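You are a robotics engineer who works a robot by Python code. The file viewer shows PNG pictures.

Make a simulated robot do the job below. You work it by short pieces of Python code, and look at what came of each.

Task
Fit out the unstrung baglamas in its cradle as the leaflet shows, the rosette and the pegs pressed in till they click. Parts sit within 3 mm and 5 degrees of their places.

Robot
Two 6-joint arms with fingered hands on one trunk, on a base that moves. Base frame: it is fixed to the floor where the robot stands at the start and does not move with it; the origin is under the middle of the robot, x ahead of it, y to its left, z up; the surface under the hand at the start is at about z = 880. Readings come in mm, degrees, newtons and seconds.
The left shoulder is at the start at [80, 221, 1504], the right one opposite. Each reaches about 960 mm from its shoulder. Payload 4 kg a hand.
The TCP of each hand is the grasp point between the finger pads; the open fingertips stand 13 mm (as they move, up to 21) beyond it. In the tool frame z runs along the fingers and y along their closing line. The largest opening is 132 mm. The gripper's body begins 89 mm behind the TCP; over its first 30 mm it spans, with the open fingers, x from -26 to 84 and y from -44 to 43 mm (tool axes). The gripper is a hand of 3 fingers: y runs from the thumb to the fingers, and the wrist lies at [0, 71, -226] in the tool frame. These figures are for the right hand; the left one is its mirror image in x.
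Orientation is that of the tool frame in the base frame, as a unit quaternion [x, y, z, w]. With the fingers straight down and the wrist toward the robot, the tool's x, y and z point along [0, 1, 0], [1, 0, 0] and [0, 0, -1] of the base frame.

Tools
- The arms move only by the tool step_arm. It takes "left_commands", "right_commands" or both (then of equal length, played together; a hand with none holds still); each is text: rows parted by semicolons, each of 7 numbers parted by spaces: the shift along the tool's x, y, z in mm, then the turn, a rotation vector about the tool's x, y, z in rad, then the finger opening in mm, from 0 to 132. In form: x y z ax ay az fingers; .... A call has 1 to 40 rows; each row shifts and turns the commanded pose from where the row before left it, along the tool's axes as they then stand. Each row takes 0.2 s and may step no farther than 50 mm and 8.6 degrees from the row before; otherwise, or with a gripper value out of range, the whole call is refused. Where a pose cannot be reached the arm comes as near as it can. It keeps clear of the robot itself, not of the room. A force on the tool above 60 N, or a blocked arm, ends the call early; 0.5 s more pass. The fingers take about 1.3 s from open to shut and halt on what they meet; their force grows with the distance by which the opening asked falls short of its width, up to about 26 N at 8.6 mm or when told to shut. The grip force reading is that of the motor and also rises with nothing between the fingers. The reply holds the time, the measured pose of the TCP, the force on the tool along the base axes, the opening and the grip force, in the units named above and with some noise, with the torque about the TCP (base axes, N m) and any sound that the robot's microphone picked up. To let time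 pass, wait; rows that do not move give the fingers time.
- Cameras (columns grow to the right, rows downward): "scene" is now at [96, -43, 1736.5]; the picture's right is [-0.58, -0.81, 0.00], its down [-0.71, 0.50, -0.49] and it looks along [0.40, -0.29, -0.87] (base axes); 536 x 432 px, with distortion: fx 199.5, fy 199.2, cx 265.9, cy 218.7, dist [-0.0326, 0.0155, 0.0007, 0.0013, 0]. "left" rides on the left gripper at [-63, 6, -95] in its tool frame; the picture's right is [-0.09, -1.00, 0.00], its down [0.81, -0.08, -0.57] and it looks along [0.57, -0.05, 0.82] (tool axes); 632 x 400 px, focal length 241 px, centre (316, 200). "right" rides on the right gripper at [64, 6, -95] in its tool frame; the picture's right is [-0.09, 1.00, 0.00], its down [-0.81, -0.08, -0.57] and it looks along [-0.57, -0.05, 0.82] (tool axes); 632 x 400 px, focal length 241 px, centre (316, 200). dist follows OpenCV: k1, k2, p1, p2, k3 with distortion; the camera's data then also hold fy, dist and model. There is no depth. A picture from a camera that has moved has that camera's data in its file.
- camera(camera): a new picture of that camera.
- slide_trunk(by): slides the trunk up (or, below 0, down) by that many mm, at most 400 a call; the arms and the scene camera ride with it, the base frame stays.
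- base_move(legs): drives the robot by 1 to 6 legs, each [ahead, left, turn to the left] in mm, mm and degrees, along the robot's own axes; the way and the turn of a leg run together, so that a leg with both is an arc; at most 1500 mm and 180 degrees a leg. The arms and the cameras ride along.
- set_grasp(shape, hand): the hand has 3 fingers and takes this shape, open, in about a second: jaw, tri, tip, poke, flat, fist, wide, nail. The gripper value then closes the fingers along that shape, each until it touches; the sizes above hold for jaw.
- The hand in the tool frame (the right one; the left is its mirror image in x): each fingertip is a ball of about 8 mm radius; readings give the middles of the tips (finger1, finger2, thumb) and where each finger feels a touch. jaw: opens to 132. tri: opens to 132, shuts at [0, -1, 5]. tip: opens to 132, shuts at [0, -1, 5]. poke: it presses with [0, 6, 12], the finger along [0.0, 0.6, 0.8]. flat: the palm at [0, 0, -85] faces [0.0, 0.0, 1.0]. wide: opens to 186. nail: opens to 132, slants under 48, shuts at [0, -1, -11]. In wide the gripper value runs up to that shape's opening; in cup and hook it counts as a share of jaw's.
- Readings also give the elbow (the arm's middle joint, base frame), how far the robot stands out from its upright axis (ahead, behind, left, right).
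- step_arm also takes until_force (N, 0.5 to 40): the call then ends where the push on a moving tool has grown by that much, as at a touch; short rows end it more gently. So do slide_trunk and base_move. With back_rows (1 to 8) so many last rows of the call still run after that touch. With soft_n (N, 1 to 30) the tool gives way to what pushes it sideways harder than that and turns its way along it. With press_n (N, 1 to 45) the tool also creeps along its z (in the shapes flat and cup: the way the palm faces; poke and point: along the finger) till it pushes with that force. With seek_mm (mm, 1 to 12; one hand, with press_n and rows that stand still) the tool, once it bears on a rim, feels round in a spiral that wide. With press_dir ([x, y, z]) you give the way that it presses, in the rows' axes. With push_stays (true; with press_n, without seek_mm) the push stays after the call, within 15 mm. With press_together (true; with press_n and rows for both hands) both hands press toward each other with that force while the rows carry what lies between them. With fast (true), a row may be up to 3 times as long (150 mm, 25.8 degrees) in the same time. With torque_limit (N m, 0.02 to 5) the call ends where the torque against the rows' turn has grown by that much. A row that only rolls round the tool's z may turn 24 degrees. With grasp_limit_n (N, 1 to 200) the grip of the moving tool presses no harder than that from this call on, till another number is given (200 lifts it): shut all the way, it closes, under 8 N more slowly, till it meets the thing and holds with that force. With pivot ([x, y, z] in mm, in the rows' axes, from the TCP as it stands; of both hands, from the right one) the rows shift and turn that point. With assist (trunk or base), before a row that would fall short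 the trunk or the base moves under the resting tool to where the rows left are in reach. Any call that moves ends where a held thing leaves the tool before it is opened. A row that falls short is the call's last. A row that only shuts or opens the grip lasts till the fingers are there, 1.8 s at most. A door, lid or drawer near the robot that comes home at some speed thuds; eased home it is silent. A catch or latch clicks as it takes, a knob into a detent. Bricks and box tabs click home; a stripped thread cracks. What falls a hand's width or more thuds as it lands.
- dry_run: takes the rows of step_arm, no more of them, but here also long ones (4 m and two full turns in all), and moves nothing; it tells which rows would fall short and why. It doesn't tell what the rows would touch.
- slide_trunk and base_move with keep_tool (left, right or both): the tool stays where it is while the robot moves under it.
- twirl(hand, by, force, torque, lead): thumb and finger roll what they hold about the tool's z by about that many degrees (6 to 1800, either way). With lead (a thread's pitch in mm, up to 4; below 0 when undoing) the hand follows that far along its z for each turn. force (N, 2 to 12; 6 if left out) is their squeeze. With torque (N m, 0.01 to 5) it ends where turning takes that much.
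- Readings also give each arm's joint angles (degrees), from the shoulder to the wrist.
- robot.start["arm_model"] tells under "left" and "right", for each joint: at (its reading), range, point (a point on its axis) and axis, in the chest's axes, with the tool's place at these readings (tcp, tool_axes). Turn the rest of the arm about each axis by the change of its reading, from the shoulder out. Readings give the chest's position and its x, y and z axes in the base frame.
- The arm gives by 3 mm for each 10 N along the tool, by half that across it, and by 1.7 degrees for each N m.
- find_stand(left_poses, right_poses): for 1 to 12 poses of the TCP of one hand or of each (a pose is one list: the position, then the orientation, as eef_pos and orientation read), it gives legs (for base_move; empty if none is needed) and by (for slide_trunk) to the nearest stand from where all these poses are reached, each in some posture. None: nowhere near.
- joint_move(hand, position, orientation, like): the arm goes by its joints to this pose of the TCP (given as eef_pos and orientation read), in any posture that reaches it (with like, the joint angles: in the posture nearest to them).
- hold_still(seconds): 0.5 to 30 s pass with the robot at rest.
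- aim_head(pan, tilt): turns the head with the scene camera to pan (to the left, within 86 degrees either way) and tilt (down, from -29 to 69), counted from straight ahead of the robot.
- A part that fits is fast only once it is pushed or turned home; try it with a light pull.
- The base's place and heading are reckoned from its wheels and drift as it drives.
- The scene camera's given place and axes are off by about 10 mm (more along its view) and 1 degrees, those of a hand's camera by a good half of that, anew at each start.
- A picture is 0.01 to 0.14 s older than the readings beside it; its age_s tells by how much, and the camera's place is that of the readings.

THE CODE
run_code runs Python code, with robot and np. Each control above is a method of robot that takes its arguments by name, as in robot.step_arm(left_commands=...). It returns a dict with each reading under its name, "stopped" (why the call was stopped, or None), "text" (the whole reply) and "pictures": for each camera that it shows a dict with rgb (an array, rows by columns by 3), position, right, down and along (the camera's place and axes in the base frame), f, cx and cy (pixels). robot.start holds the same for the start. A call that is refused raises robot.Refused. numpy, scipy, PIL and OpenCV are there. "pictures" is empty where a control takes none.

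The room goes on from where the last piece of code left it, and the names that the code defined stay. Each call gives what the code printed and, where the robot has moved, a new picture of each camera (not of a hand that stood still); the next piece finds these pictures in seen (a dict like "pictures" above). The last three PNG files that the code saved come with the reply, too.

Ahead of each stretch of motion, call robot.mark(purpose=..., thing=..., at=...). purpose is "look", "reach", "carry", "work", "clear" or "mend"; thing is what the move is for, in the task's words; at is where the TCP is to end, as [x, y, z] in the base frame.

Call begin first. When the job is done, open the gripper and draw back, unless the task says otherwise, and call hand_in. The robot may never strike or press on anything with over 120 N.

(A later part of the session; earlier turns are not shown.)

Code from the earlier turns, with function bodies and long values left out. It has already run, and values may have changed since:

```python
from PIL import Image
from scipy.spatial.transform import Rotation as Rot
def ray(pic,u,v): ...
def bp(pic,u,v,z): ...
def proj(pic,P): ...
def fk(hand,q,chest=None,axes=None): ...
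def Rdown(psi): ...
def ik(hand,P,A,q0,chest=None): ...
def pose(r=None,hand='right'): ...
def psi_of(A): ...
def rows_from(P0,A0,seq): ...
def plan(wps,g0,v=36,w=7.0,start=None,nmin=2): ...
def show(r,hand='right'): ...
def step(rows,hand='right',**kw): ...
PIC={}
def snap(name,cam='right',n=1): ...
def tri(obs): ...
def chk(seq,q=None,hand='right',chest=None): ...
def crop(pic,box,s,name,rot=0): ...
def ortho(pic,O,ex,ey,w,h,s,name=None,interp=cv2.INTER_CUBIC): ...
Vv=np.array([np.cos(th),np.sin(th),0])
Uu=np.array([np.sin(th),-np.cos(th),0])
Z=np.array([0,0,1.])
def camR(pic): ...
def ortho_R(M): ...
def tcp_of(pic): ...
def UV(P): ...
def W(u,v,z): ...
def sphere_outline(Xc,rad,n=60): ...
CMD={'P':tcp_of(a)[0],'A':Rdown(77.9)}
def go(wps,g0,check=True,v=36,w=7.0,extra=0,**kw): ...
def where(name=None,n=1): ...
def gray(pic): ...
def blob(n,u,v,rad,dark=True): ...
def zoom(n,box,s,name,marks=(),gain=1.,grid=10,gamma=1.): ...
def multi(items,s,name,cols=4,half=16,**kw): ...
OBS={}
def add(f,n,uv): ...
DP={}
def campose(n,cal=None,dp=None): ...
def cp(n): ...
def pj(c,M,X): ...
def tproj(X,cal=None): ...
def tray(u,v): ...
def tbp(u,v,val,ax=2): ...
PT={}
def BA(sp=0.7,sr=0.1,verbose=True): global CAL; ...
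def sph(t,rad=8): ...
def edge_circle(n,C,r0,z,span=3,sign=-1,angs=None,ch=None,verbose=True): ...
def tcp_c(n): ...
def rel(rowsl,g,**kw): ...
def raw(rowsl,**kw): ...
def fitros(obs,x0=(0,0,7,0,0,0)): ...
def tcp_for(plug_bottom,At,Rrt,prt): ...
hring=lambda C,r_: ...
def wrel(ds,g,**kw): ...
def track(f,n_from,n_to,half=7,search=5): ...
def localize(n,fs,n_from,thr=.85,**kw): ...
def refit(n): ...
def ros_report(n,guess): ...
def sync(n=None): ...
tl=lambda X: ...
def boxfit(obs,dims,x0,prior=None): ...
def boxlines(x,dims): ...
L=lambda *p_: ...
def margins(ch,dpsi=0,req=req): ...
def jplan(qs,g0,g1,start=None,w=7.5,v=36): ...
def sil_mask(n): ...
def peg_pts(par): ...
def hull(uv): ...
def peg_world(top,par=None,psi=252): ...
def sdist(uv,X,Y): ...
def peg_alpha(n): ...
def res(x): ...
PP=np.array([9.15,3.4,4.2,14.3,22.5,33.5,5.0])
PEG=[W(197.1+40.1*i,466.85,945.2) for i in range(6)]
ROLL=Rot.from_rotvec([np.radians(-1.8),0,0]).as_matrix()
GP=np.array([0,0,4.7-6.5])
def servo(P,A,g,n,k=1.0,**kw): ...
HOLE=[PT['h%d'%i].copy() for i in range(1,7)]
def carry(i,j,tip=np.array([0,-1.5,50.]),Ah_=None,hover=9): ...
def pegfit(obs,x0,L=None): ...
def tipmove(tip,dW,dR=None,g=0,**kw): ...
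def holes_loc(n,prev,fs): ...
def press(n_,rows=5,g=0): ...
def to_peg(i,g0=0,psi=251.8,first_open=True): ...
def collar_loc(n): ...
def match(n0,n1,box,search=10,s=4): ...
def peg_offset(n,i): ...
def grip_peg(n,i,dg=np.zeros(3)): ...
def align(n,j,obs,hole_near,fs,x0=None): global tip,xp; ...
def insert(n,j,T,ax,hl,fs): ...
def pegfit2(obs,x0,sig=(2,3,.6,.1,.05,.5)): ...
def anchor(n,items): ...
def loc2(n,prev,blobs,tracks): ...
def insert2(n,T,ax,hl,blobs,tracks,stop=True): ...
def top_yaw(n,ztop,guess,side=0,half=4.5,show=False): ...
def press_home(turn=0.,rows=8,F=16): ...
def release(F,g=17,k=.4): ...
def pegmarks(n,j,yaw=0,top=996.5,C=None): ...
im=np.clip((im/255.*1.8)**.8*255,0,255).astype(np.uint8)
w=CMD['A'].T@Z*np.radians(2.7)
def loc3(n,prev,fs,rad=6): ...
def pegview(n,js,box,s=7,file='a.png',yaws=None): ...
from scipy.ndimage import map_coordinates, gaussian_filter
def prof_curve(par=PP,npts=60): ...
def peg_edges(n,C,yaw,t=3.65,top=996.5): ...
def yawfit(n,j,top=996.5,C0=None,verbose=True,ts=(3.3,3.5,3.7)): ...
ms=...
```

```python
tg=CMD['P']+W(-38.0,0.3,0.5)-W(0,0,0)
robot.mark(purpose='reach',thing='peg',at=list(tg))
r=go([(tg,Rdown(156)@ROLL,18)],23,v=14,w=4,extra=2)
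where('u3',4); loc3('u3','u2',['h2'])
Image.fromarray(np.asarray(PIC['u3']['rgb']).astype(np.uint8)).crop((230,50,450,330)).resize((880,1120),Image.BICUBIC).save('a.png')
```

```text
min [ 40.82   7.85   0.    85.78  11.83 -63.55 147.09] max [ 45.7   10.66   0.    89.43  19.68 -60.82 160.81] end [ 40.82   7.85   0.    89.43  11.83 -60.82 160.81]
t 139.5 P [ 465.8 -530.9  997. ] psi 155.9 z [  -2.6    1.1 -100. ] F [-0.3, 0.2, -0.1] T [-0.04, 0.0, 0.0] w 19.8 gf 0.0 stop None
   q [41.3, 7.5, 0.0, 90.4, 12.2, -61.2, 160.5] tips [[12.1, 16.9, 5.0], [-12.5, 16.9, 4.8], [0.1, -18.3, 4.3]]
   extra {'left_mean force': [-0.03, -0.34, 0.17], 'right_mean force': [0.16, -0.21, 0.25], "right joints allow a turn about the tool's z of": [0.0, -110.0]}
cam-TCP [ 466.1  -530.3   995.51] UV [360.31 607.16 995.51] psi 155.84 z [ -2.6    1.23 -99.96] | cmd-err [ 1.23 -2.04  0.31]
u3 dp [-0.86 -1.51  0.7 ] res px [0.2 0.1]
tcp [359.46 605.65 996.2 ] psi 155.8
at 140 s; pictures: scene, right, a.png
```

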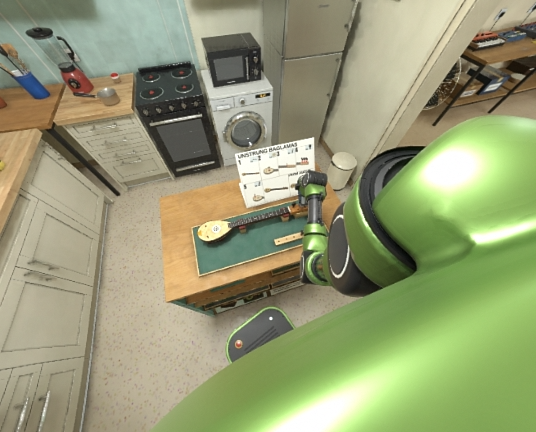

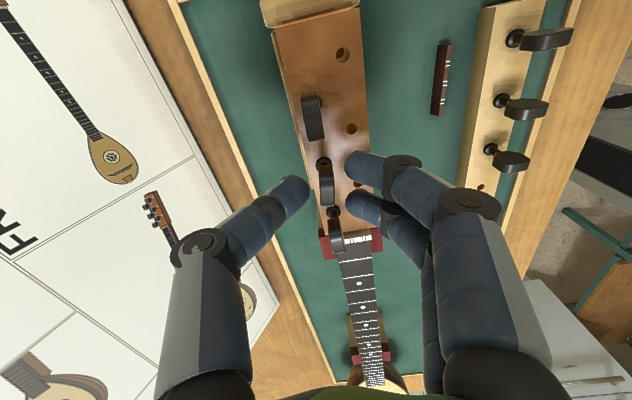

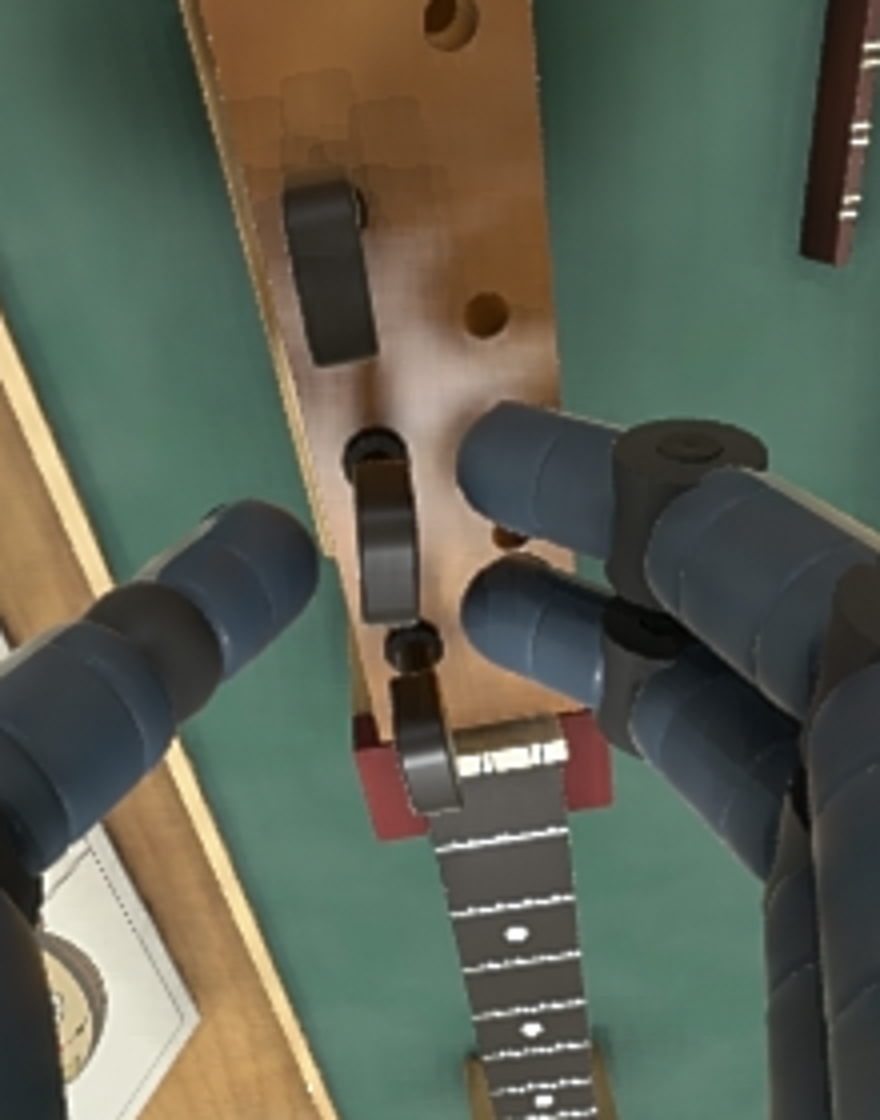

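```python
del OBS['h2']['u3']
loc3('u3','u2',['h4'],rad=8)
for j in (4,2,0): yawfit('u3',j,ts=(3.5,))
P,A=tcp_c('u3'); e=UV(HOLE[2]-P); print(e)
robot.mark(purpose='work',thing='peg',at=list(CMD['P']))
w=CMD['A'].T@Z*np.radians(4)
r=raw([(0,0,0,0,0,0,12),(0,0,0,0,0,0,8),(0,0,0,0,0,0,0)],grasp_limit_n=12)
r=raw([(0,0,0)+tuple(w)+(0,),(0,0,0)+tuple(w)+(0,),(0,0,0,0,0,0,0)],torque_limit=0.1)
where('u4',6); loc3('u4','u3',['h4'],rad=8)
ms=[]
for j in (4,2,0):
    b=yawfit('u4',j,ts=(3.5,)); ms+=peg_edges('u4',HOLE[j]+b[2]*Vv,b[1],b[3])
zoom('u4',(295,85,365,260),6,'a.png',marks=ms,gain=1.8,gamma=.8)
```

```text
u3 dp [-1.23 -2.09  0.66] res px [0.2 0.1]
tcp [359.09 605.06 996.17] psi 155.8
peg 4 yaw -1.5 dv -0.1 t 3.5 score 1.332 near-best yaws [np.float64(-1.5), np.float64(-1.0)]
peg 2 yaw -10.5 dv 0.3 t 3.5 score 1.960 near-best yaws [np.float64(-10.5)]
peg 0 yaw 2.0 dv 0.6 t 3.5 score 1.730 near-best yaws [np.float64(2.0), np.float64(2.5), np.float64(3.0)]
[  0.5    0.44 -33.47]
t 141.2 P [ 465.7 -531.   996.5] psi 156.0 z [  -2.6    1.1 -100. ] F [0.7, -0.8, -0.7] T [0.04, 0.03, -0.01] w 11.4 gf 11.7 stop None
   q [41.3, 7.5, 0.0, 90.3, 12.2, -61.2, 160.4] tips [[11.9, 9.5, 3.8], [-11.6, 9.4, 4.0], [-0.1, -9.8, 2.4]]
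   extra {'left_mean force': [0.11, 0.04, 0.07], 'right_mean force': [0.12, -0.12, 0.21], 'right_touch': [[9.1, 4.0, 3.5], [-11.7, 3.9, 4.4], [0.6, -3.4, 2.0]], "right joints allow a turn about the tool's z of": [0.0, -110.0]}
t 142.1 P [ 464.9 -529.3  996.1] psi 163.9 z [  -2.7    1.2 -100. ] F [0.6, -0.9, -0.4] T [0.0, 0.05, -0.01] w 11.3 gf 12.5 stop None
   q [42.5, 8.2, 0.0, 89.4, 18.2, -63.5, 150.6] tips [[11.9, 9.5, 3.8], [-11.8, 9.0, 3.6], [-0.1, -9.8, 2.4]]
   extra {'right_touch': [[9.2, 5.1, 4.5], [-10.6, 3.5, 3.1], [-0.6, -3.4, 1.6]], "right joints allow a turn about the tool's z of": [10.0, -100.0]}
cam-TCP [ 466.13 -528.92  995.57] UV [359.   606.76 995.57] psi 164.00 z [ -2.89   1.33 -99.95] | cmd-err [ 1.26 -0.66  0.37]
u4 dp [ 0.19 -2.56  0.36] res px [ 0.3 -0. ]
tcp [359.19 604.2  995.93] psi 164.0
peg 4 yaw -1.0 dv -0.5 t 3.5 score 1.221 near-best yaws [np.float64(-1.0), np.float64(-0.5), np.float64(0.0)]
peg 2 yaw 0.5 dv -1.6 t 3.5 score 1.402 near-best yaws [np.float64(-0.5), np.float64(0.0), np.float64(0.5)]
peg 0 yaw -1.5 dv 0.2 t 3.5 score 1.744 near-best yaws [np.float64(-2.0), np.float64(-1.5), np.float64(-1.0)]
at 142 s; pictures: scene, right, a.png
```

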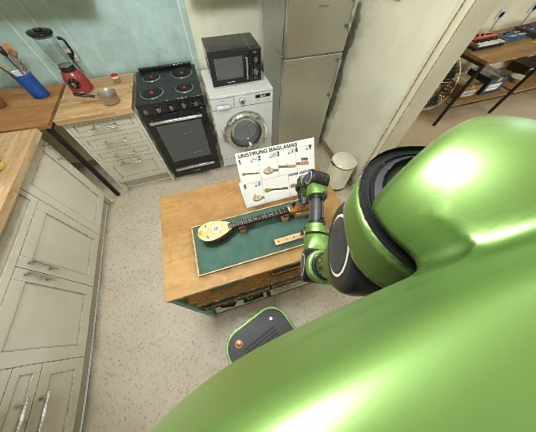

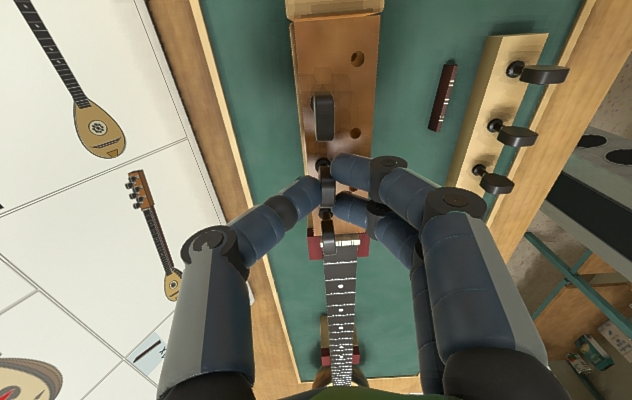

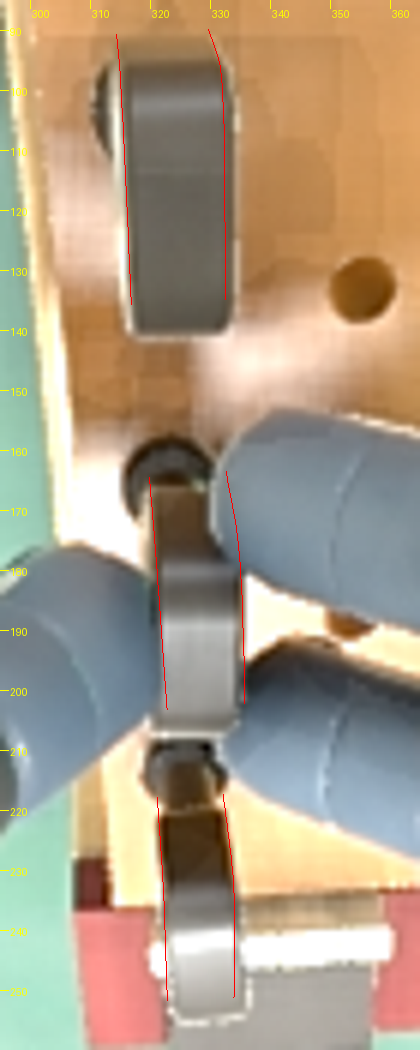

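```python
def ringfit(n,f,r=3.2,search=2.5):
    rgb=np.asarray(PIC[n]['rgb'],float); g=np.log(gaussian_filter(rgb,(.4,.4,0))+15).sum(2)
    tt=np.linspace(0,2*np.pi,40,endpoint=False); cs=np.cos(tt)[:,None]*Uu+np.sin(tt)[:,None]*Vv
    c,M=campose(n); C=np.r_[PT[f][:2],962.7]
    Ei=pj(c,M,C+(r-.4)*cs); Eo=pj(c,M,C+(r+.4)*cs); c0=pj(c,M,PT[f])[0]
    best=(-1e9,)
    for dx in np.arange(-search*2,search*2+.01,.2):
        for dy in np.arange(-search*2,search*2+.01,.2):
            o=map_coordinates(g,[Eo[:,1]-.5+dy,Eo[:,0]-.5+dx],order=1)-map_coordinates(g,[Ei[:,1]-.5+dy,Ei[:,0]-.5+dx],order=1)
            s=(np.sign(o)*np.sqrt(np.abs(o))).mean()
            if s>best[0]: best=(s,dx,dy)
    return (c0[0]+best[1],c0[1]+best[2]),best[0]
def loc4(n,prev,hs=(),dots=()):
    DP[n]=DP[prev].copy()
    for f in OBS: OBS[f].pop(n,None)
    for f in hs:
        uv,s=ringfit(n,f); print(f,np.round(uv,1),'%.2f'%s,end='; '); add(f,n,uv)
    if hs: refit(n)
    for f in dots: add(f,n,blob(n,*pj(*campose(n),PT[f])[0],2.8,False))
    if dots: refit(n)
    P,A=tcp_c(n); print('tcp',UV(P),'psi %.1f'%psi_of(A))
def yawfit(n,j,top=996.5,C0=None,t=3.5,lo=0,hi=60):
    rgb=np.asarray(PIC[n]['rgb'],float); g=np.log(gaussian_filter(rgb,(.4,.4,0))+15)
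    best=[]; C0=HOLE[j] if C0 is None else C0
    for yaw in np.arange(-14,14.1,.5):
        b=(-1e9,)
        for dv in np.arange(-2.4,2.41,.1):
            L,R=peg_edges(n,C0+dv*Vv,yaw,t,top); s=0
            for E,sg in((L[lo:hi],-1),(R[lo:hi],1)):
                o=np.array([map_coordinates(g[...,c],[E[:,1]-.5,E[:,0]-.5+sg*.6],order=1)-map_coordinates(g[...,c],[E[:,1]-.5,E[:,0]-.5-sg*.6],order=1) for c in range(3)])
                s+=np.sqrt(np.linalg.norm(o,axis=0)+.02).mean()
            if s>b[0]: b=(s,yaw,dv,t)
        best.append(b)
    b=max(best); print('peg',j,'yaw',b[1],'dv %.1f'%b[2],'score %.3f'%b[0],'near',[float(x[1]) for x in best if x[0]>b[0]-.01]); return b
loc4('u4','u2',['h4','h6'])
loc4('u3','u2',['h4','h6'])
loc4('u2','u2',['h2','h4','h6'])
for n in('u2','u3','u4'):
    ms=[]
    for j in (4,2,0):
        b=yawfit(n,j); ms+=peg_edges(n,HOLE[j]+b[2]*Vv,b[1],b[3])
ms+=[pj(*campose('u4'),hring(HOLE[j],3.2)) for j in(3,5)]
zoom('u4',(295,45,375,260),6,'a.png',marks=ms,gain=1.8,gamma=.8)
```

```text
h4 [355.4 133.3] 1.33; h6 [357.8  59. ] 1.15; u4 dp [ 0.62 -2.38 -0.27] res px [ 0.1 -0.2  0.2  0.1]
tcp [359.61 604.38 995.3 ] psi 164.0
h4 [351.5 128.9] 1.26; h6 [342.8  55.2] 1.15; u3 dp [-0.74 -2.15  0.35] res px [ 0.2 -0.  -0.   0. ]
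tcp [359.58 605.   995.86] psi 155.8
h2 [351.9 229.6] 1.43; h4 [353.5 188. ] 1.19; h6 [356.4 134.2] 1.39; u2 dp [-0.92 -1.32  0.58] res px [-0.3 -0.3  0.5  0.4 -0.1 -0. ]
tcp [397.5  604.5  994.55] psi 164.4
peg 4 yaw 0.5 dv -0.8 score 1.825 near [0.5, 1.0, 1.5]
peg 2 yaw -5.0 dv -0.6 score 1.762 near [-5.5, -5.0, -4.5]
peg 0 yaw 0.5 dv 0.8 score 1.688 near [-0.5, 0.0, 0.5, 1.0, 1.5]
peg 4 yaw -0.5 dv -0.2 score 1.402 near [-1.0, -0.5, 0.0]
peg 2 yaw -11.0 dv 0.4 score 1.962 near [-11.0, -10.5]
peg 0 yaw 2.5 dv 0.5 score 1.732 near [2.0, 2.5, 3.0, 3.5]
peg 4 yaw -1.0 dv -0.4 score 1.330 near [-1.0, -0.5, 0.0]
peg 2 yaw -0.5 dv -1.3 score 1.408 near [-1.5, -1.0, -0.5, 0.0, 0.5]
peg 0 yaw -1.5 dv 0.4 score 1.739 near [-2.5, -2.0, -1.5, -1.0, 1.0, 1.5, 2.0, 2.5, 3.0]
at 142 s; pictures: a.png
```

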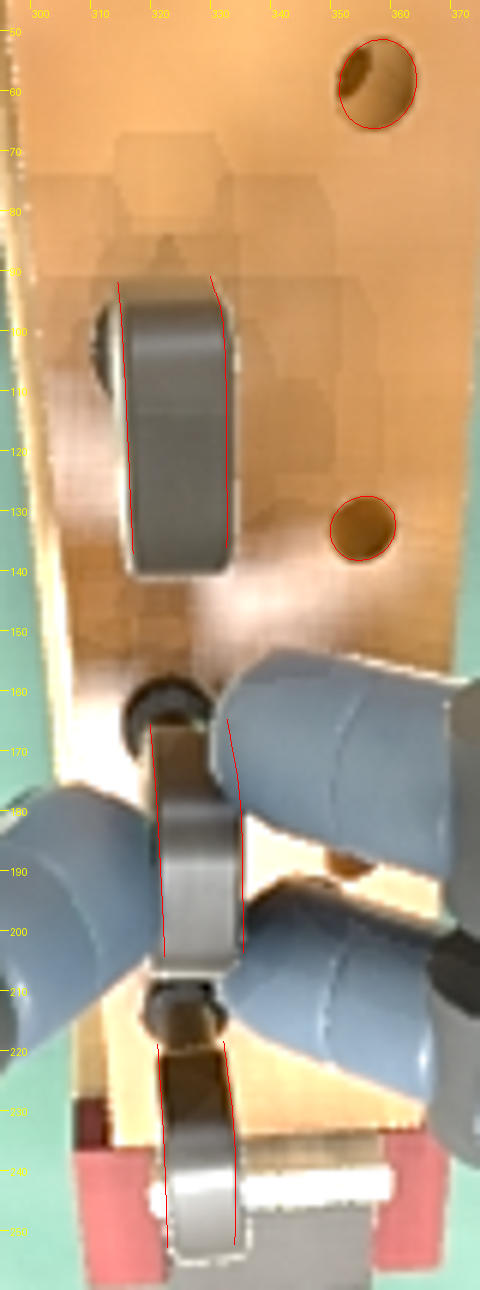

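```python
def yawx(n,j,dv=0,half=2.4,u0=-11,u1=7,top=996.5,C=None,show=None):
    C=HOLE[j] if C is None else C
    s=10; pic=cp(n)
    O=np.r_[C[:2],top]+u0*Uu+(half+dv)*Vv
    Wd,H=int((u1-u0)*s),int(2*half*s)
    xs,ys=np.meshgrid((np.arange(Wd)+.5)/s,(np.arange(H)+.5)/s)
    rgb=np.log(np.asarray(PIC[n]['rgb'],float).mean(2)+25)
    best=[]
    for yaw in np.arange(-15,15.1,.25):
        a=np.radians(yaw); e1=np.cos(a)*Uu+np.sin(a)*Vv; e2=-np.sin(a)*Uu+np.cos(a)*Vv
        P=np.r_[C[:2],top]+dv*Vv+(u0+xs[...,None])*e1+(ys[...,None]-half)*e2
        uv=pj(*campose(n),P.reshape(-1,3))
        im=map_coordinates(rgb,[uv[:,1]-.5,uv[:,0]-.5],order=3).reshape(H,Wd)
        gx=np.diff(im,axis=1).mean(0)
        best.append(((gx**2).sum(),yaw))
    b=max(best); return b[1]
print('U,V sign check',np.cross(Uu,Vv))
for n in('u0','u2','u3','u4'):
    print(n,[yawx(n,j,dv) for j,dv in((4,-.4),(2,-.5),(0,.5))])
```

```text
U,V sign check [0. 0. 1.]
u0 [np.float64(-8.75), np.float64(-6.25), np.float64(-6.0)]
u2 [np.float64(-6.25), np.float64(-9.0), np.float64(-0.5)]
u3 [np.float64(-10.0), np.float64(2.75), np.float64(2.5)]
u4 [np.float64(-4.5), np.float64(-6.75), np.float64(0.0)]
at 142 s; pictures: none, as the robot has not moved
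```

```python
robot.mark(purpose='clear',thing='peg',at=list(CMD['P']+[0,0,20]))
r=raw([(0,0,0,0,0,0,17),(0,0,0,0,0,0,17),(0,0,0,0,0,0,17)])
where('u5',8); loc4('u5','u4',['h4','h6'])
ms=[]
for j in (4,2,0):
    b=yawfit('u5',j); ms+=peg_edges('u5',HOLE[j]+b[2]*Vv,b[1],b[3])
a=zoom('u5',(300,85,360,260),7,None,gain=1.8,gamma=.8); b=zoom('u5',(300,85,360,260),7,None,marks=ms,gain=1.8,gamma=.8)
im=Image.new('RGB',(a.width*2,a.height)); im.paste(a,(0,0)); im.paste(b,(a.width,0)); im.save('a.png')
```

```text
t 143.6 P [ 465.  -529.2  996.3] psi 163.9 z [  -2.7    1.2 -100. ] F [0.1, 0.3, -1.4] T [-0.01, -0.01, 0.0] w 17.2 gf 0.0 stop None
   q [42.5, 8.2, 0.0, 89.4, 18.3, -63.5, 150.5] tips [[12.5, 15.1, 5.6], [-11.4, 15.7, 4.8], [-0.3, -17.3, 3.5]]
   extra {'left_mean force': [-0.15, 0.0, 0.0], 'right_mean force': [0.11, -0.18, -0.03], "right joints allow a turn about the tool's z of": [10.0, -100.0]}
cam-TCP [ 466.2  -528.72  995.65] UV [358.78 606.76 995.65] psi 164.02 z [ -2.8    1.43 -99.95] | cmd-err [ 1.33 -0.45  0.45]
h4 [355.7 132.9] 1.29; h6 [358.3  59. ] 1.17; u5 dp [ 0.83 -2.16  0.09] res px [ 0.1 -0.1  0.1 -0. ]
tcp [359.61 604.61 995.74] psi 164.0
peg 4 yaw -0.5 dv -0.1 score 1.500 near [-1.0, -0.5]
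peg 2 yaw -1.5 dv -0.8 score 1.861 near [-1.5, -1.0]
peg 0 yaw -1.5 dv 0.9 score 1.735 near [-2.5, -2.0, -1.5, -1.0, -0.5, 0.0, 3.0, 3.5, 4.0]
at 144 s; pictures: scene, right, a.png
```

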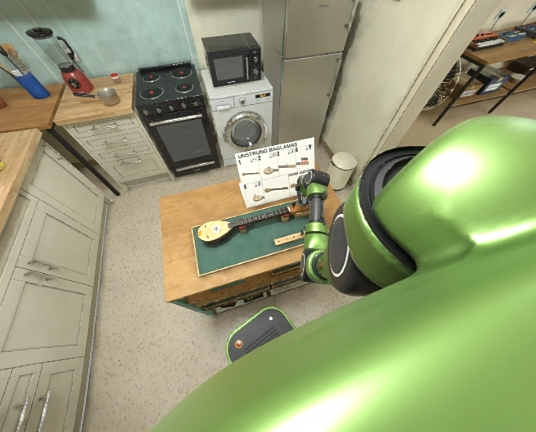

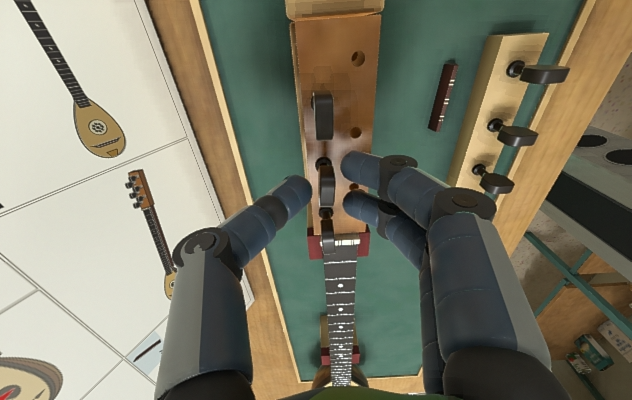

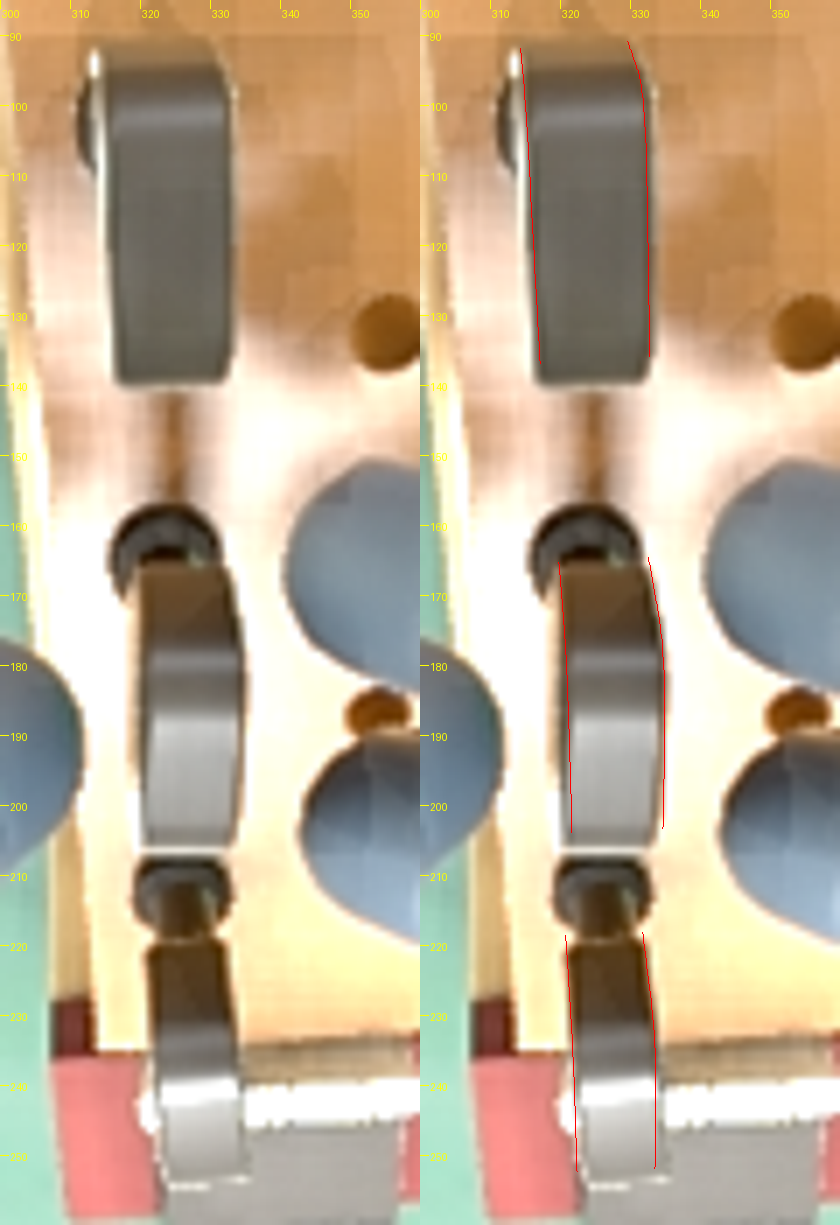

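```python
def to_peg(i,psi=251.8,bias=(0,1.3,0),g0=17):
    P=CMD['P'].copy(); pu=UV(P); Ag_=Rdown(psi)@ROLL; tg=PEG[i]-Ag_@GP+W(*bias); tu=UV(tg)
    robot.mark(purpose='reach',thing='peg',at=list(tg))
    wps=[(W(pu[0],pu[1]-.5,1016),CMD['A'],g0),(W(pu[0]+.05*(tu[0]-pu[0]),pu[1]-10,1024),Rdown(168)@ROLL,17),(W(pu[0]+.4*(tu[0]-pu[0]),pu[1]-60,1022),Rdown(194)@ROLL,17),(W(tu[0],tu[1]+8,985),Rdown(min(psi,236))@ROLL,17),(W(tu[0],tu[1],964),Rdown(psi-2)@ROLL,17),(tg,Ag_,17)]
    return go(wps,g0,v=26,w=7.8,extra=2)
r=to_peg(3)
where('p4a',6); X=peg_offset('p4a',3)
zoom('p4a',(260,110,400,250),7,'a.png',gain=1.6,gamma=.8)
```

```text
min [  41.92   -1.83    0.     90.12   17.39 -110.21   64.76] max [ 49.7    8.4    0.   101.56  38.77 -64.77 151.49] end [  49.23   -0.02    0.     90.12   34.01 -108.67   64.76]
t 147.1 P [ 346.5 -447.4  945.7] psi -108.3 z [ -0.5  -3.2 -99.9] F [0.0, -0.3, 0.2] T [0.01, 0.01, -0.01] w 17.5 gf 0.1 stop None
   q [49.8, -0.4, 0.0, 91.1, 34.2, -109.2, 64.5] tips [[12.5, 15.1, 5.6], [-11.4, 15.7, 4.8], [-0.3, -17.3, 3.5]]
   extra {'left_mean force': [-0.13, 0.04, 0.23], 'right_mean force': [0.01, 0.02, -0.12], "right joints allow a turn about the tool's z of": [100.0, -10.0]}
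cam-TCP [ 348.07 -447.53  944.71] UV [318.07 469.33 944.71] psi -108.25 z [ -0.59  -3.06 -99.95] | cmd-err [ 0.94 -0.94  1.31]
peg top in tool [-1.48 -1.08 -0.52] score 0.93 by pose [-2.48 -0.64 -0.52]
at 147 s; pictures: scene, right, a.png
```

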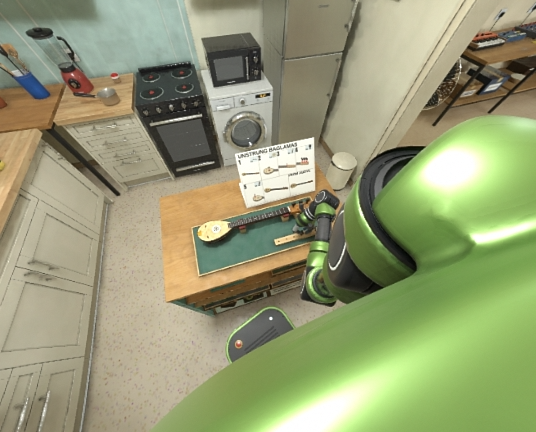

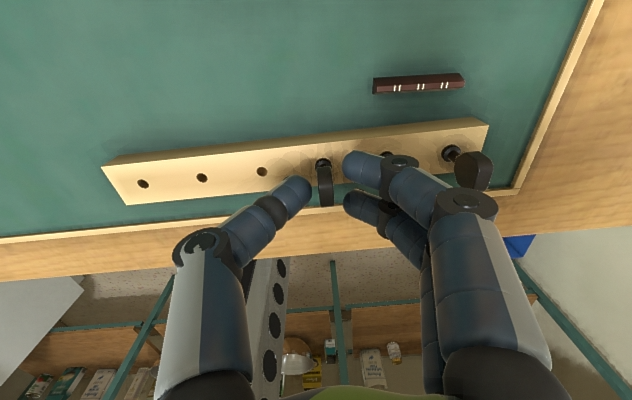

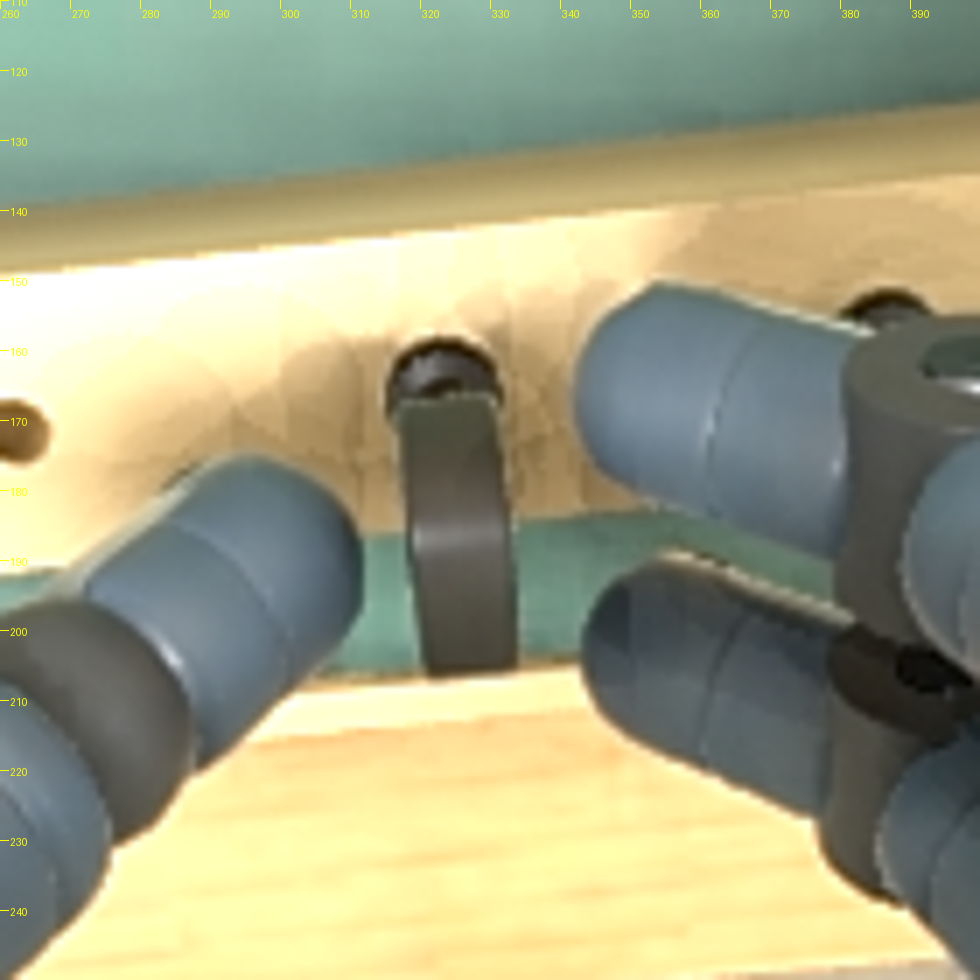

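```python
r=grip_peg('p4a',3,dg=np.array([.2,0,0]))
where('p4b',6); X=peg_offset('p4b',3)
multi_=[zoom(n,(295,140,365,220),7,None,gain=1.6,gamma=.8) for n in('p4b','p2b')]
im=Image.new('RGB',(980,560)); im.paste(multi_[0],(0,0)); im.paste(multi_[1],(490,0)); im.save('a.png')
```

```text
peg top in tool [-1.48 -1.08 -0.52] score 0.93 by pose [-2.48 -0.64 -0.52]
t 149.4 P [ 347.3 -445.5  942.8] psi -108.4 z [ -0.7  -3.1 -99.9] F [-0.5, 0.2, 1.4] T [0.0, -0.02, 0.01] w 5.9 gf 9.8 stop None
   q [49.6, -0.7, 0.0, 91.1, 34.2, -108.9, 64.5] tips [[12.1, 9.5, 5.0], [-11.9, 10.4, 5.3], [-0.5, -10.0, 3.3]]
   extra {'left_mean force': [0.12, -0.16, 0.04], 'right_mean force': [0.16, -0.1, 0.45], 'right_touch': [[9.7, 3.9, 4.5], [-9.7, 4.7, 5.4], [0.8, -2.9, 3.6]], "right joints allow a turn about the tool's z of": [100.0, -10.0]}
cam-TCP [ 346.42 -443.95  943.57] UV [315.17 466.65 943.57] psi -108.27 z [ -0.66  -2.99 -99.95] | cmd-err [0.65 1.44 1.48]
peg top in tool [-0.82 -1.61 -1.56] score 0.83 by pose [ 0.22  2.28 -1.56]
at 149 s; pictures: scene, right, a.png
```

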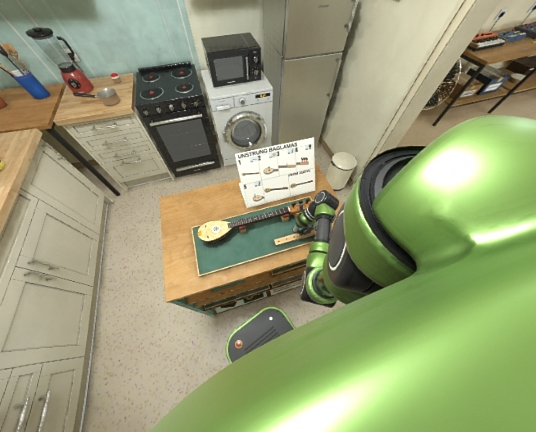

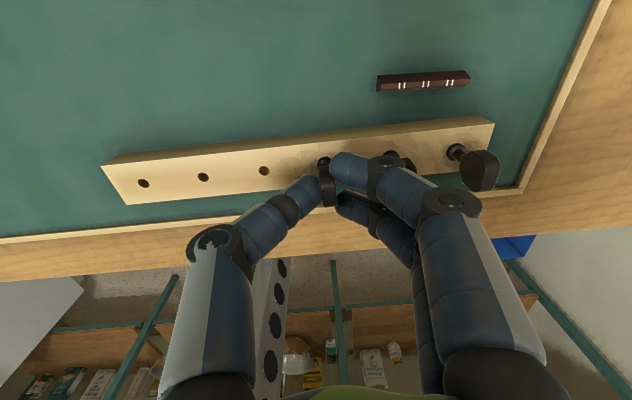

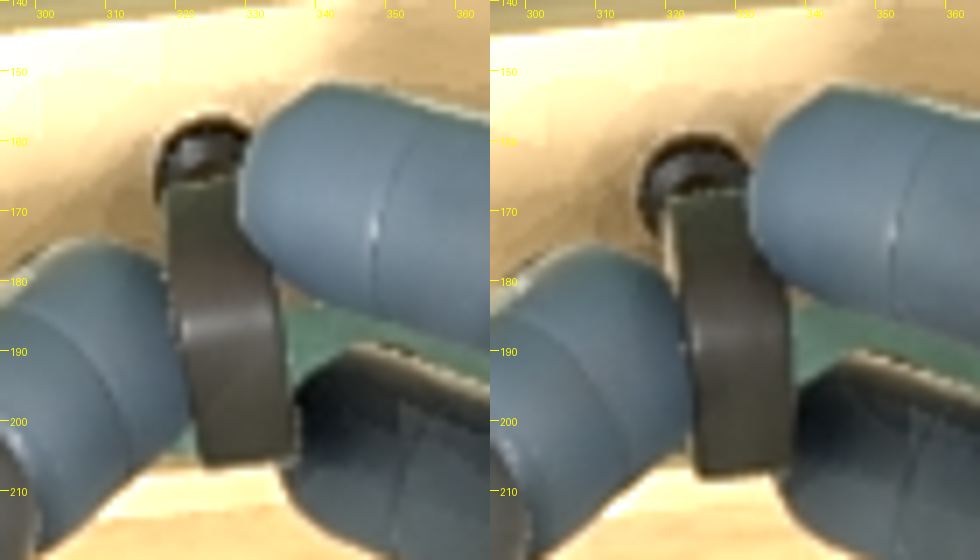

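```python
r=carry(3,1)
where('p4c',8)
a=zoom('p4c',(270,90,390,230),7,'a.png',gain=1.5,gamma=.8)
```

```text
min [  39.99   -1.52    0.     91.83   13.69 -110.57   65.57] max [ 49.65   5.74   0.   105.6   39.03 -68.32 157.26] end [ 39.99   5.74   0.    96.73  13.69 -68.32 157.26]
t 152.9 P [ 453.  -508.3 1022. ] psi 161.8 z [ -4.8   2.2 -99.9] F [0.6, -0.4, 1.2] T [-0.01, 0.01, -0.03] w 4.9 gf 10.1 stop None
   q [40.9, 5.3, 0.0, 97.6, 14.8, -68.7, 156.4] tips [[12.1, 9.5, 5.0], [-11.9, 10.4, 5.3], [-0.5, -10.0, 3.3]]
   extra {'left_mean force': [-0.14, 0.05, 0.1], 'right_mean force': [0.67, -0.53, -0.29], 'right_touch': [[9.8, 3.9, 5.3], [-9.7, 4.5, 5.6], [-0.1, -3.1, 3.5]], "right joints allow a turn about the tool's z of": [10.0, -90.0]}
cam-TCP [ 452.55 -507.66 1021.99] UV [ 342.97  587.28 1021.99] psi 161.74 z [ -4.78   2.19 -99.86] | cmd-err [-0.67 -2.01  0.29]
at 153 s; pictures: scene, right, a.png
```

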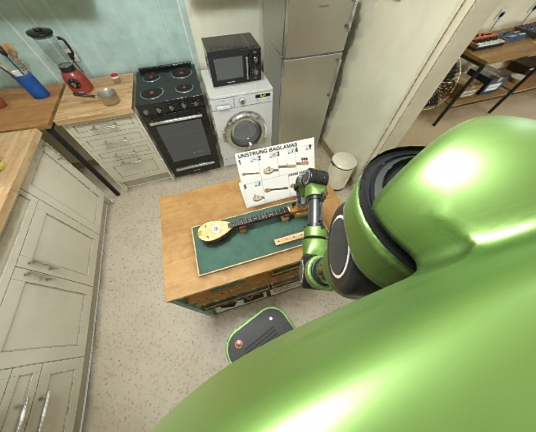

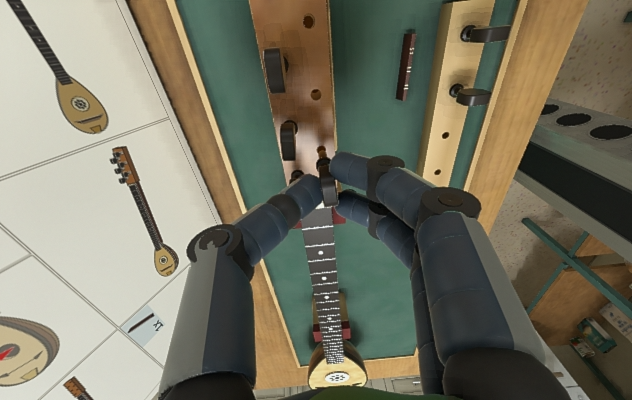

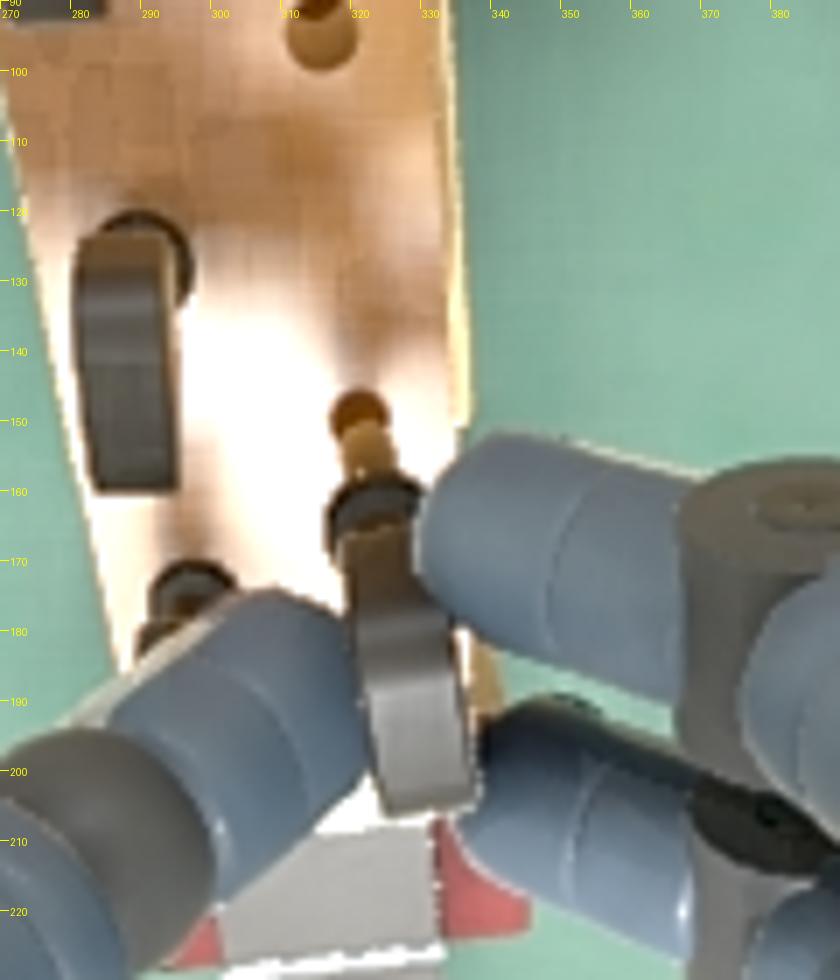

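```python
DP['p4c']=DP['u5'].copy()*.5
loc4('p4c','p4c',['h4','h6'])
a=zoom('p4c',(305,138,345,212),14,None,gain=1.3,gamma=.8,grid=5)
b=zoom('p2c',(305,138,345,212),14,None,gain=1.3,gamma=.8,grid=5)
im=Image.new('RGB',(a.width*2,a.height)); im.paste(a,(0,0)); im.paste(b,(a.width,0)); im.save('a.png')
print(pj(*campose('p4c'),HOLE[1]))
```

```text
h4 [316.   94.9] 1.32; h6 [309.3  20.8] 1.10; p4c dp [-0.63 -1.5  -0.54] res px [ 0.2 -0.3 -0.   0.3]
tcp [ 342.34  585.78 1021.45] psi 161.7
[[321.01 149.67]]
at 153 s; pictures: a.png
```

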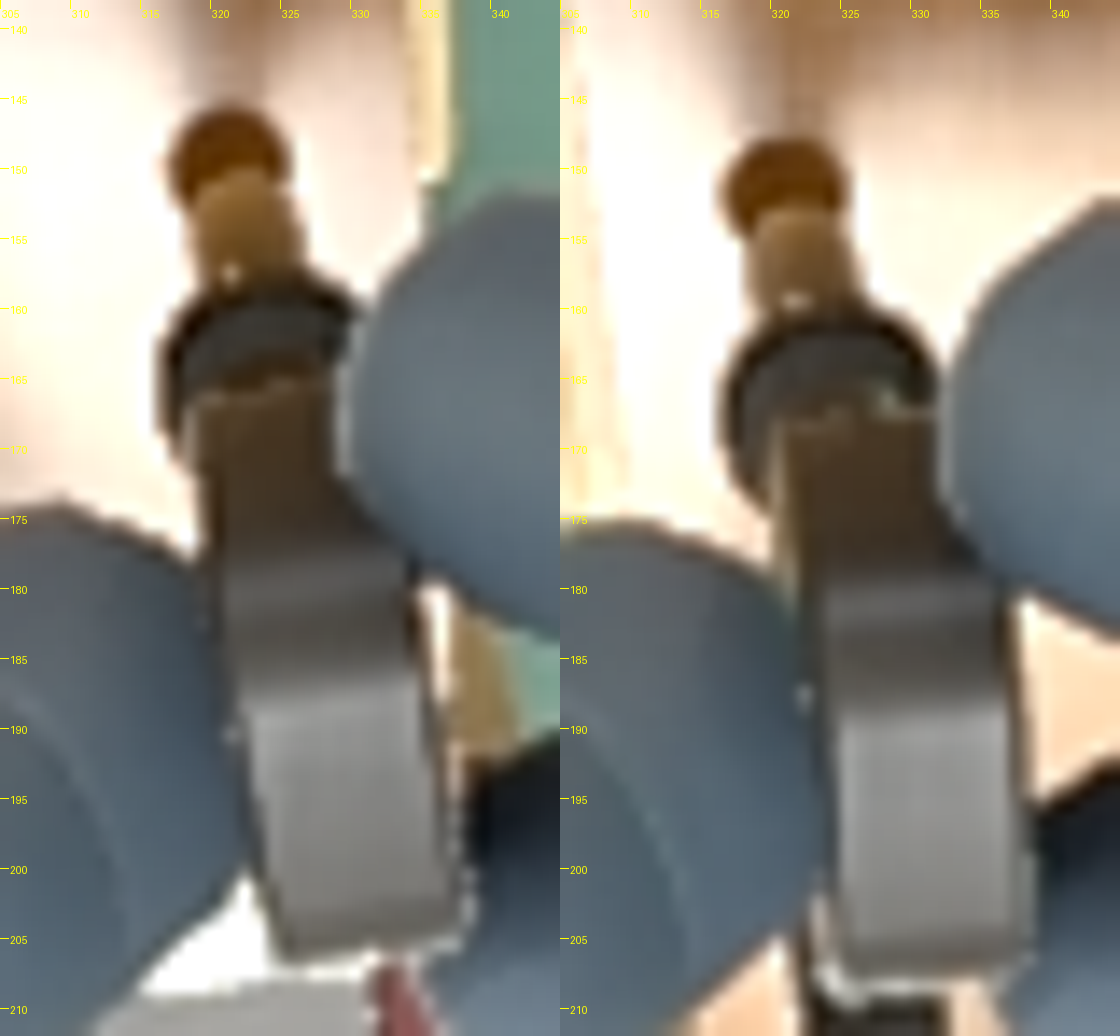

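```python
xp,tip=pegfit2([(331.2,205.9),(324.4,166.0),(323.8,157.7),(322.3,150.2),(328.7,187.6)],np.array([0.5,0,-1.8,0.04,0,0.05]))
def align2(n,j,hole_near=None):
    P,A=tcp_c(n); Rm=A@Rot.from_rotvec(xp[3:6]).as_matrix(); T=P+A@tip; ax=Rm[:,2]
    yaw=np.degrees(np.arctan2(Rm[:,0]@Vv,Rm[:,0]@Uu)); hl=HOLE[j].copy()
    if hole_near is not None:
        h=bp(cp(n),*hole_near,962.7)-3.2*Uu; print('hole seen',UV(h)); hl=.5*(hl+h)
    print('tip',UV(T),'axis',UV(ax*100),'yaw %.1f'%yaw,'hole map',UV(HOLE[j])); return T,ax,yaw,hl
T,ax,yaw,hl=align2('p4c',1,(321.0,145.6))
```

```text
top [-0.25  0.61 -2.19] rot [ 3.14  0.58 -3.8 ] tip [ 0.17 -2.16 47.93] res [ 0.1 -0.3  0.4  0.7 -0.1 -0.7 -0.   0.4 -0.4 -0.2]
hole seen [340.74 585.64 962.7 ]
tip [342.21 585.4  973.47] axis [   0.21    0.23 -100.  ] yaw 3.5 hole map [340.84 585.92 962.7 ]
at 153 s; pictures: none, as the robot has not moved
```

```python
def insert3(n,T,ax,yaw,hl,hs,dots=()):
    r=tipmove(tip,hl+[0,0,2.5]-T,np.cross(ax,-Z)-Z*np.radians(yaw),v=4,extra=2)
    n2=n+'2'; where(n2,6); loc4(n2,n,hs,dots); P,A=tcp_c(n2); e=UV(hl-(P+A@tip)); print('err',e)
    if np.hypot(*e[:2])>1.3: print('too far'); return False
    robot.mark(purpose='work',thing='peg',at=list(CMD['P']-[0,0,20]))
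    k=.7; h=-e[2]
    r=wrel([(e[0]*k,e[1]*k,-1),(0,0,-1.5),(0,0,-2),(0,0,-3),(0,0,-3),(0,0,-max(.5,min(3,h)))],0,until_force=5)
    n3=n+'3'; where(n3,4); loc4(n3,n2,hs,dots); P,A=tcp_c(n3); t_=UV(P+A@tip); print('tip',t_)
    return t_[2]<957.5
ok=insert3('p4c',T,ax,4.0,hl,['h4','h6']); print(ok)
n='p4c3' if 'p4c3' in PIC else 'p4c2'
zoom(n,(250,90,390,240),7,'a.png',gain=1.5,gamma=.8)
```

```text
min [ 39.34   5.48   0.    95.69  11.04 -68.06 157.8 ] max [ 39.93   5.67   0.    96.64  13.38 -66.23 161.82] end [ 39.34   5.48   0.    95.69  11.04 -66.23 161.82]
t 154.4 P [ 453.9 -507.6 1014.3] psi 157.5 z [ -5.3   2.9 -99.8] F [0.0, 0.3, 0.3] T [0.0, 0.0, 0.01] w 6.0 gf 10.2 stop None
   q [39.8, 5.2, 0.0, 96.5, 11.5, -66.8, 161.6] tips [[11.9, 9.1, 5.0], [-11.9, 10.4, 5.3], [-0.5, -10.0, 3.3]]
   extra {'left_mean force': [0.44, 0.53, 0.31], 'right_mean force': [0.18, -0.2, -0.44], 'right_touch': [[9.9, 4.8, 4.9], [-9.4, 5.5, 6.0], [-0.2, -3.9, 3.6]], "right joints allow a turn about the tool's z of": [0.0, -90.0]}
cam-TCP [ 454.66 -505.5  1013.63] UV [ 340.27  588.61 1013.63] psi 157.52 z [ -5.43   2.6  -99.82] | cmd-err [ 0.58 -0.91  0.2 ]
h4 [312.5  94.4] 1.34; h6 [299.6  16.7] 1.10; p4c2 dp [-0.23 -1.86 -0.38] res px [ 0.3 -0.2 -0.1  0.2]
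tcp [ 340.04  586.75 1013.24] psi 157.5
err [ 0.81 -0.22 -2.57]
t 156.3 P [ 454.7 -506.7 1002.6] psi 157.6 z [ -5.5   2.8 -99.8] F [0.2, 0.5, 2.6] T [-0.01, -0.02, 0.06] w 6.5 gf 10.1 stop None
   q [40.0, 5.1, 0.0, 94.6, 11.7, -64.8, 161.0] tips [[11.9, 9.1, 5.0], [-11.9, 10.4, 5.3], [-0.5, -10.0, 3.3]]
   extra {'right_touch': [[10.3, 4.7, 4.6], [-10.1, 4.7, 4.8], [0.1, -4.1, 2.9]], "right joints allow a turn about the tool's z of": [0.0, -100.0]}
cam-TCP [ 453.59 -504.71 1001.51] UV [ 339.85  587.35 1001.51] psi 157.48 z [ -5.35   2.72 -99.82] | cmd-err [-0.17  0.37  1.16]
h4 [312.8 100.6] 1.28; h6 [297.8  17.6] 1.12; p4c3 dp [ 0.87 -1.36 -0.63] res px [-0.2 -0.2  0.2  0.1]
tcp [ 340.72  585.99 1000.88] psi 157.4
tip [340.61 585.27 952.91]
True
at 156 s; pictures: scene, right, a.png
```

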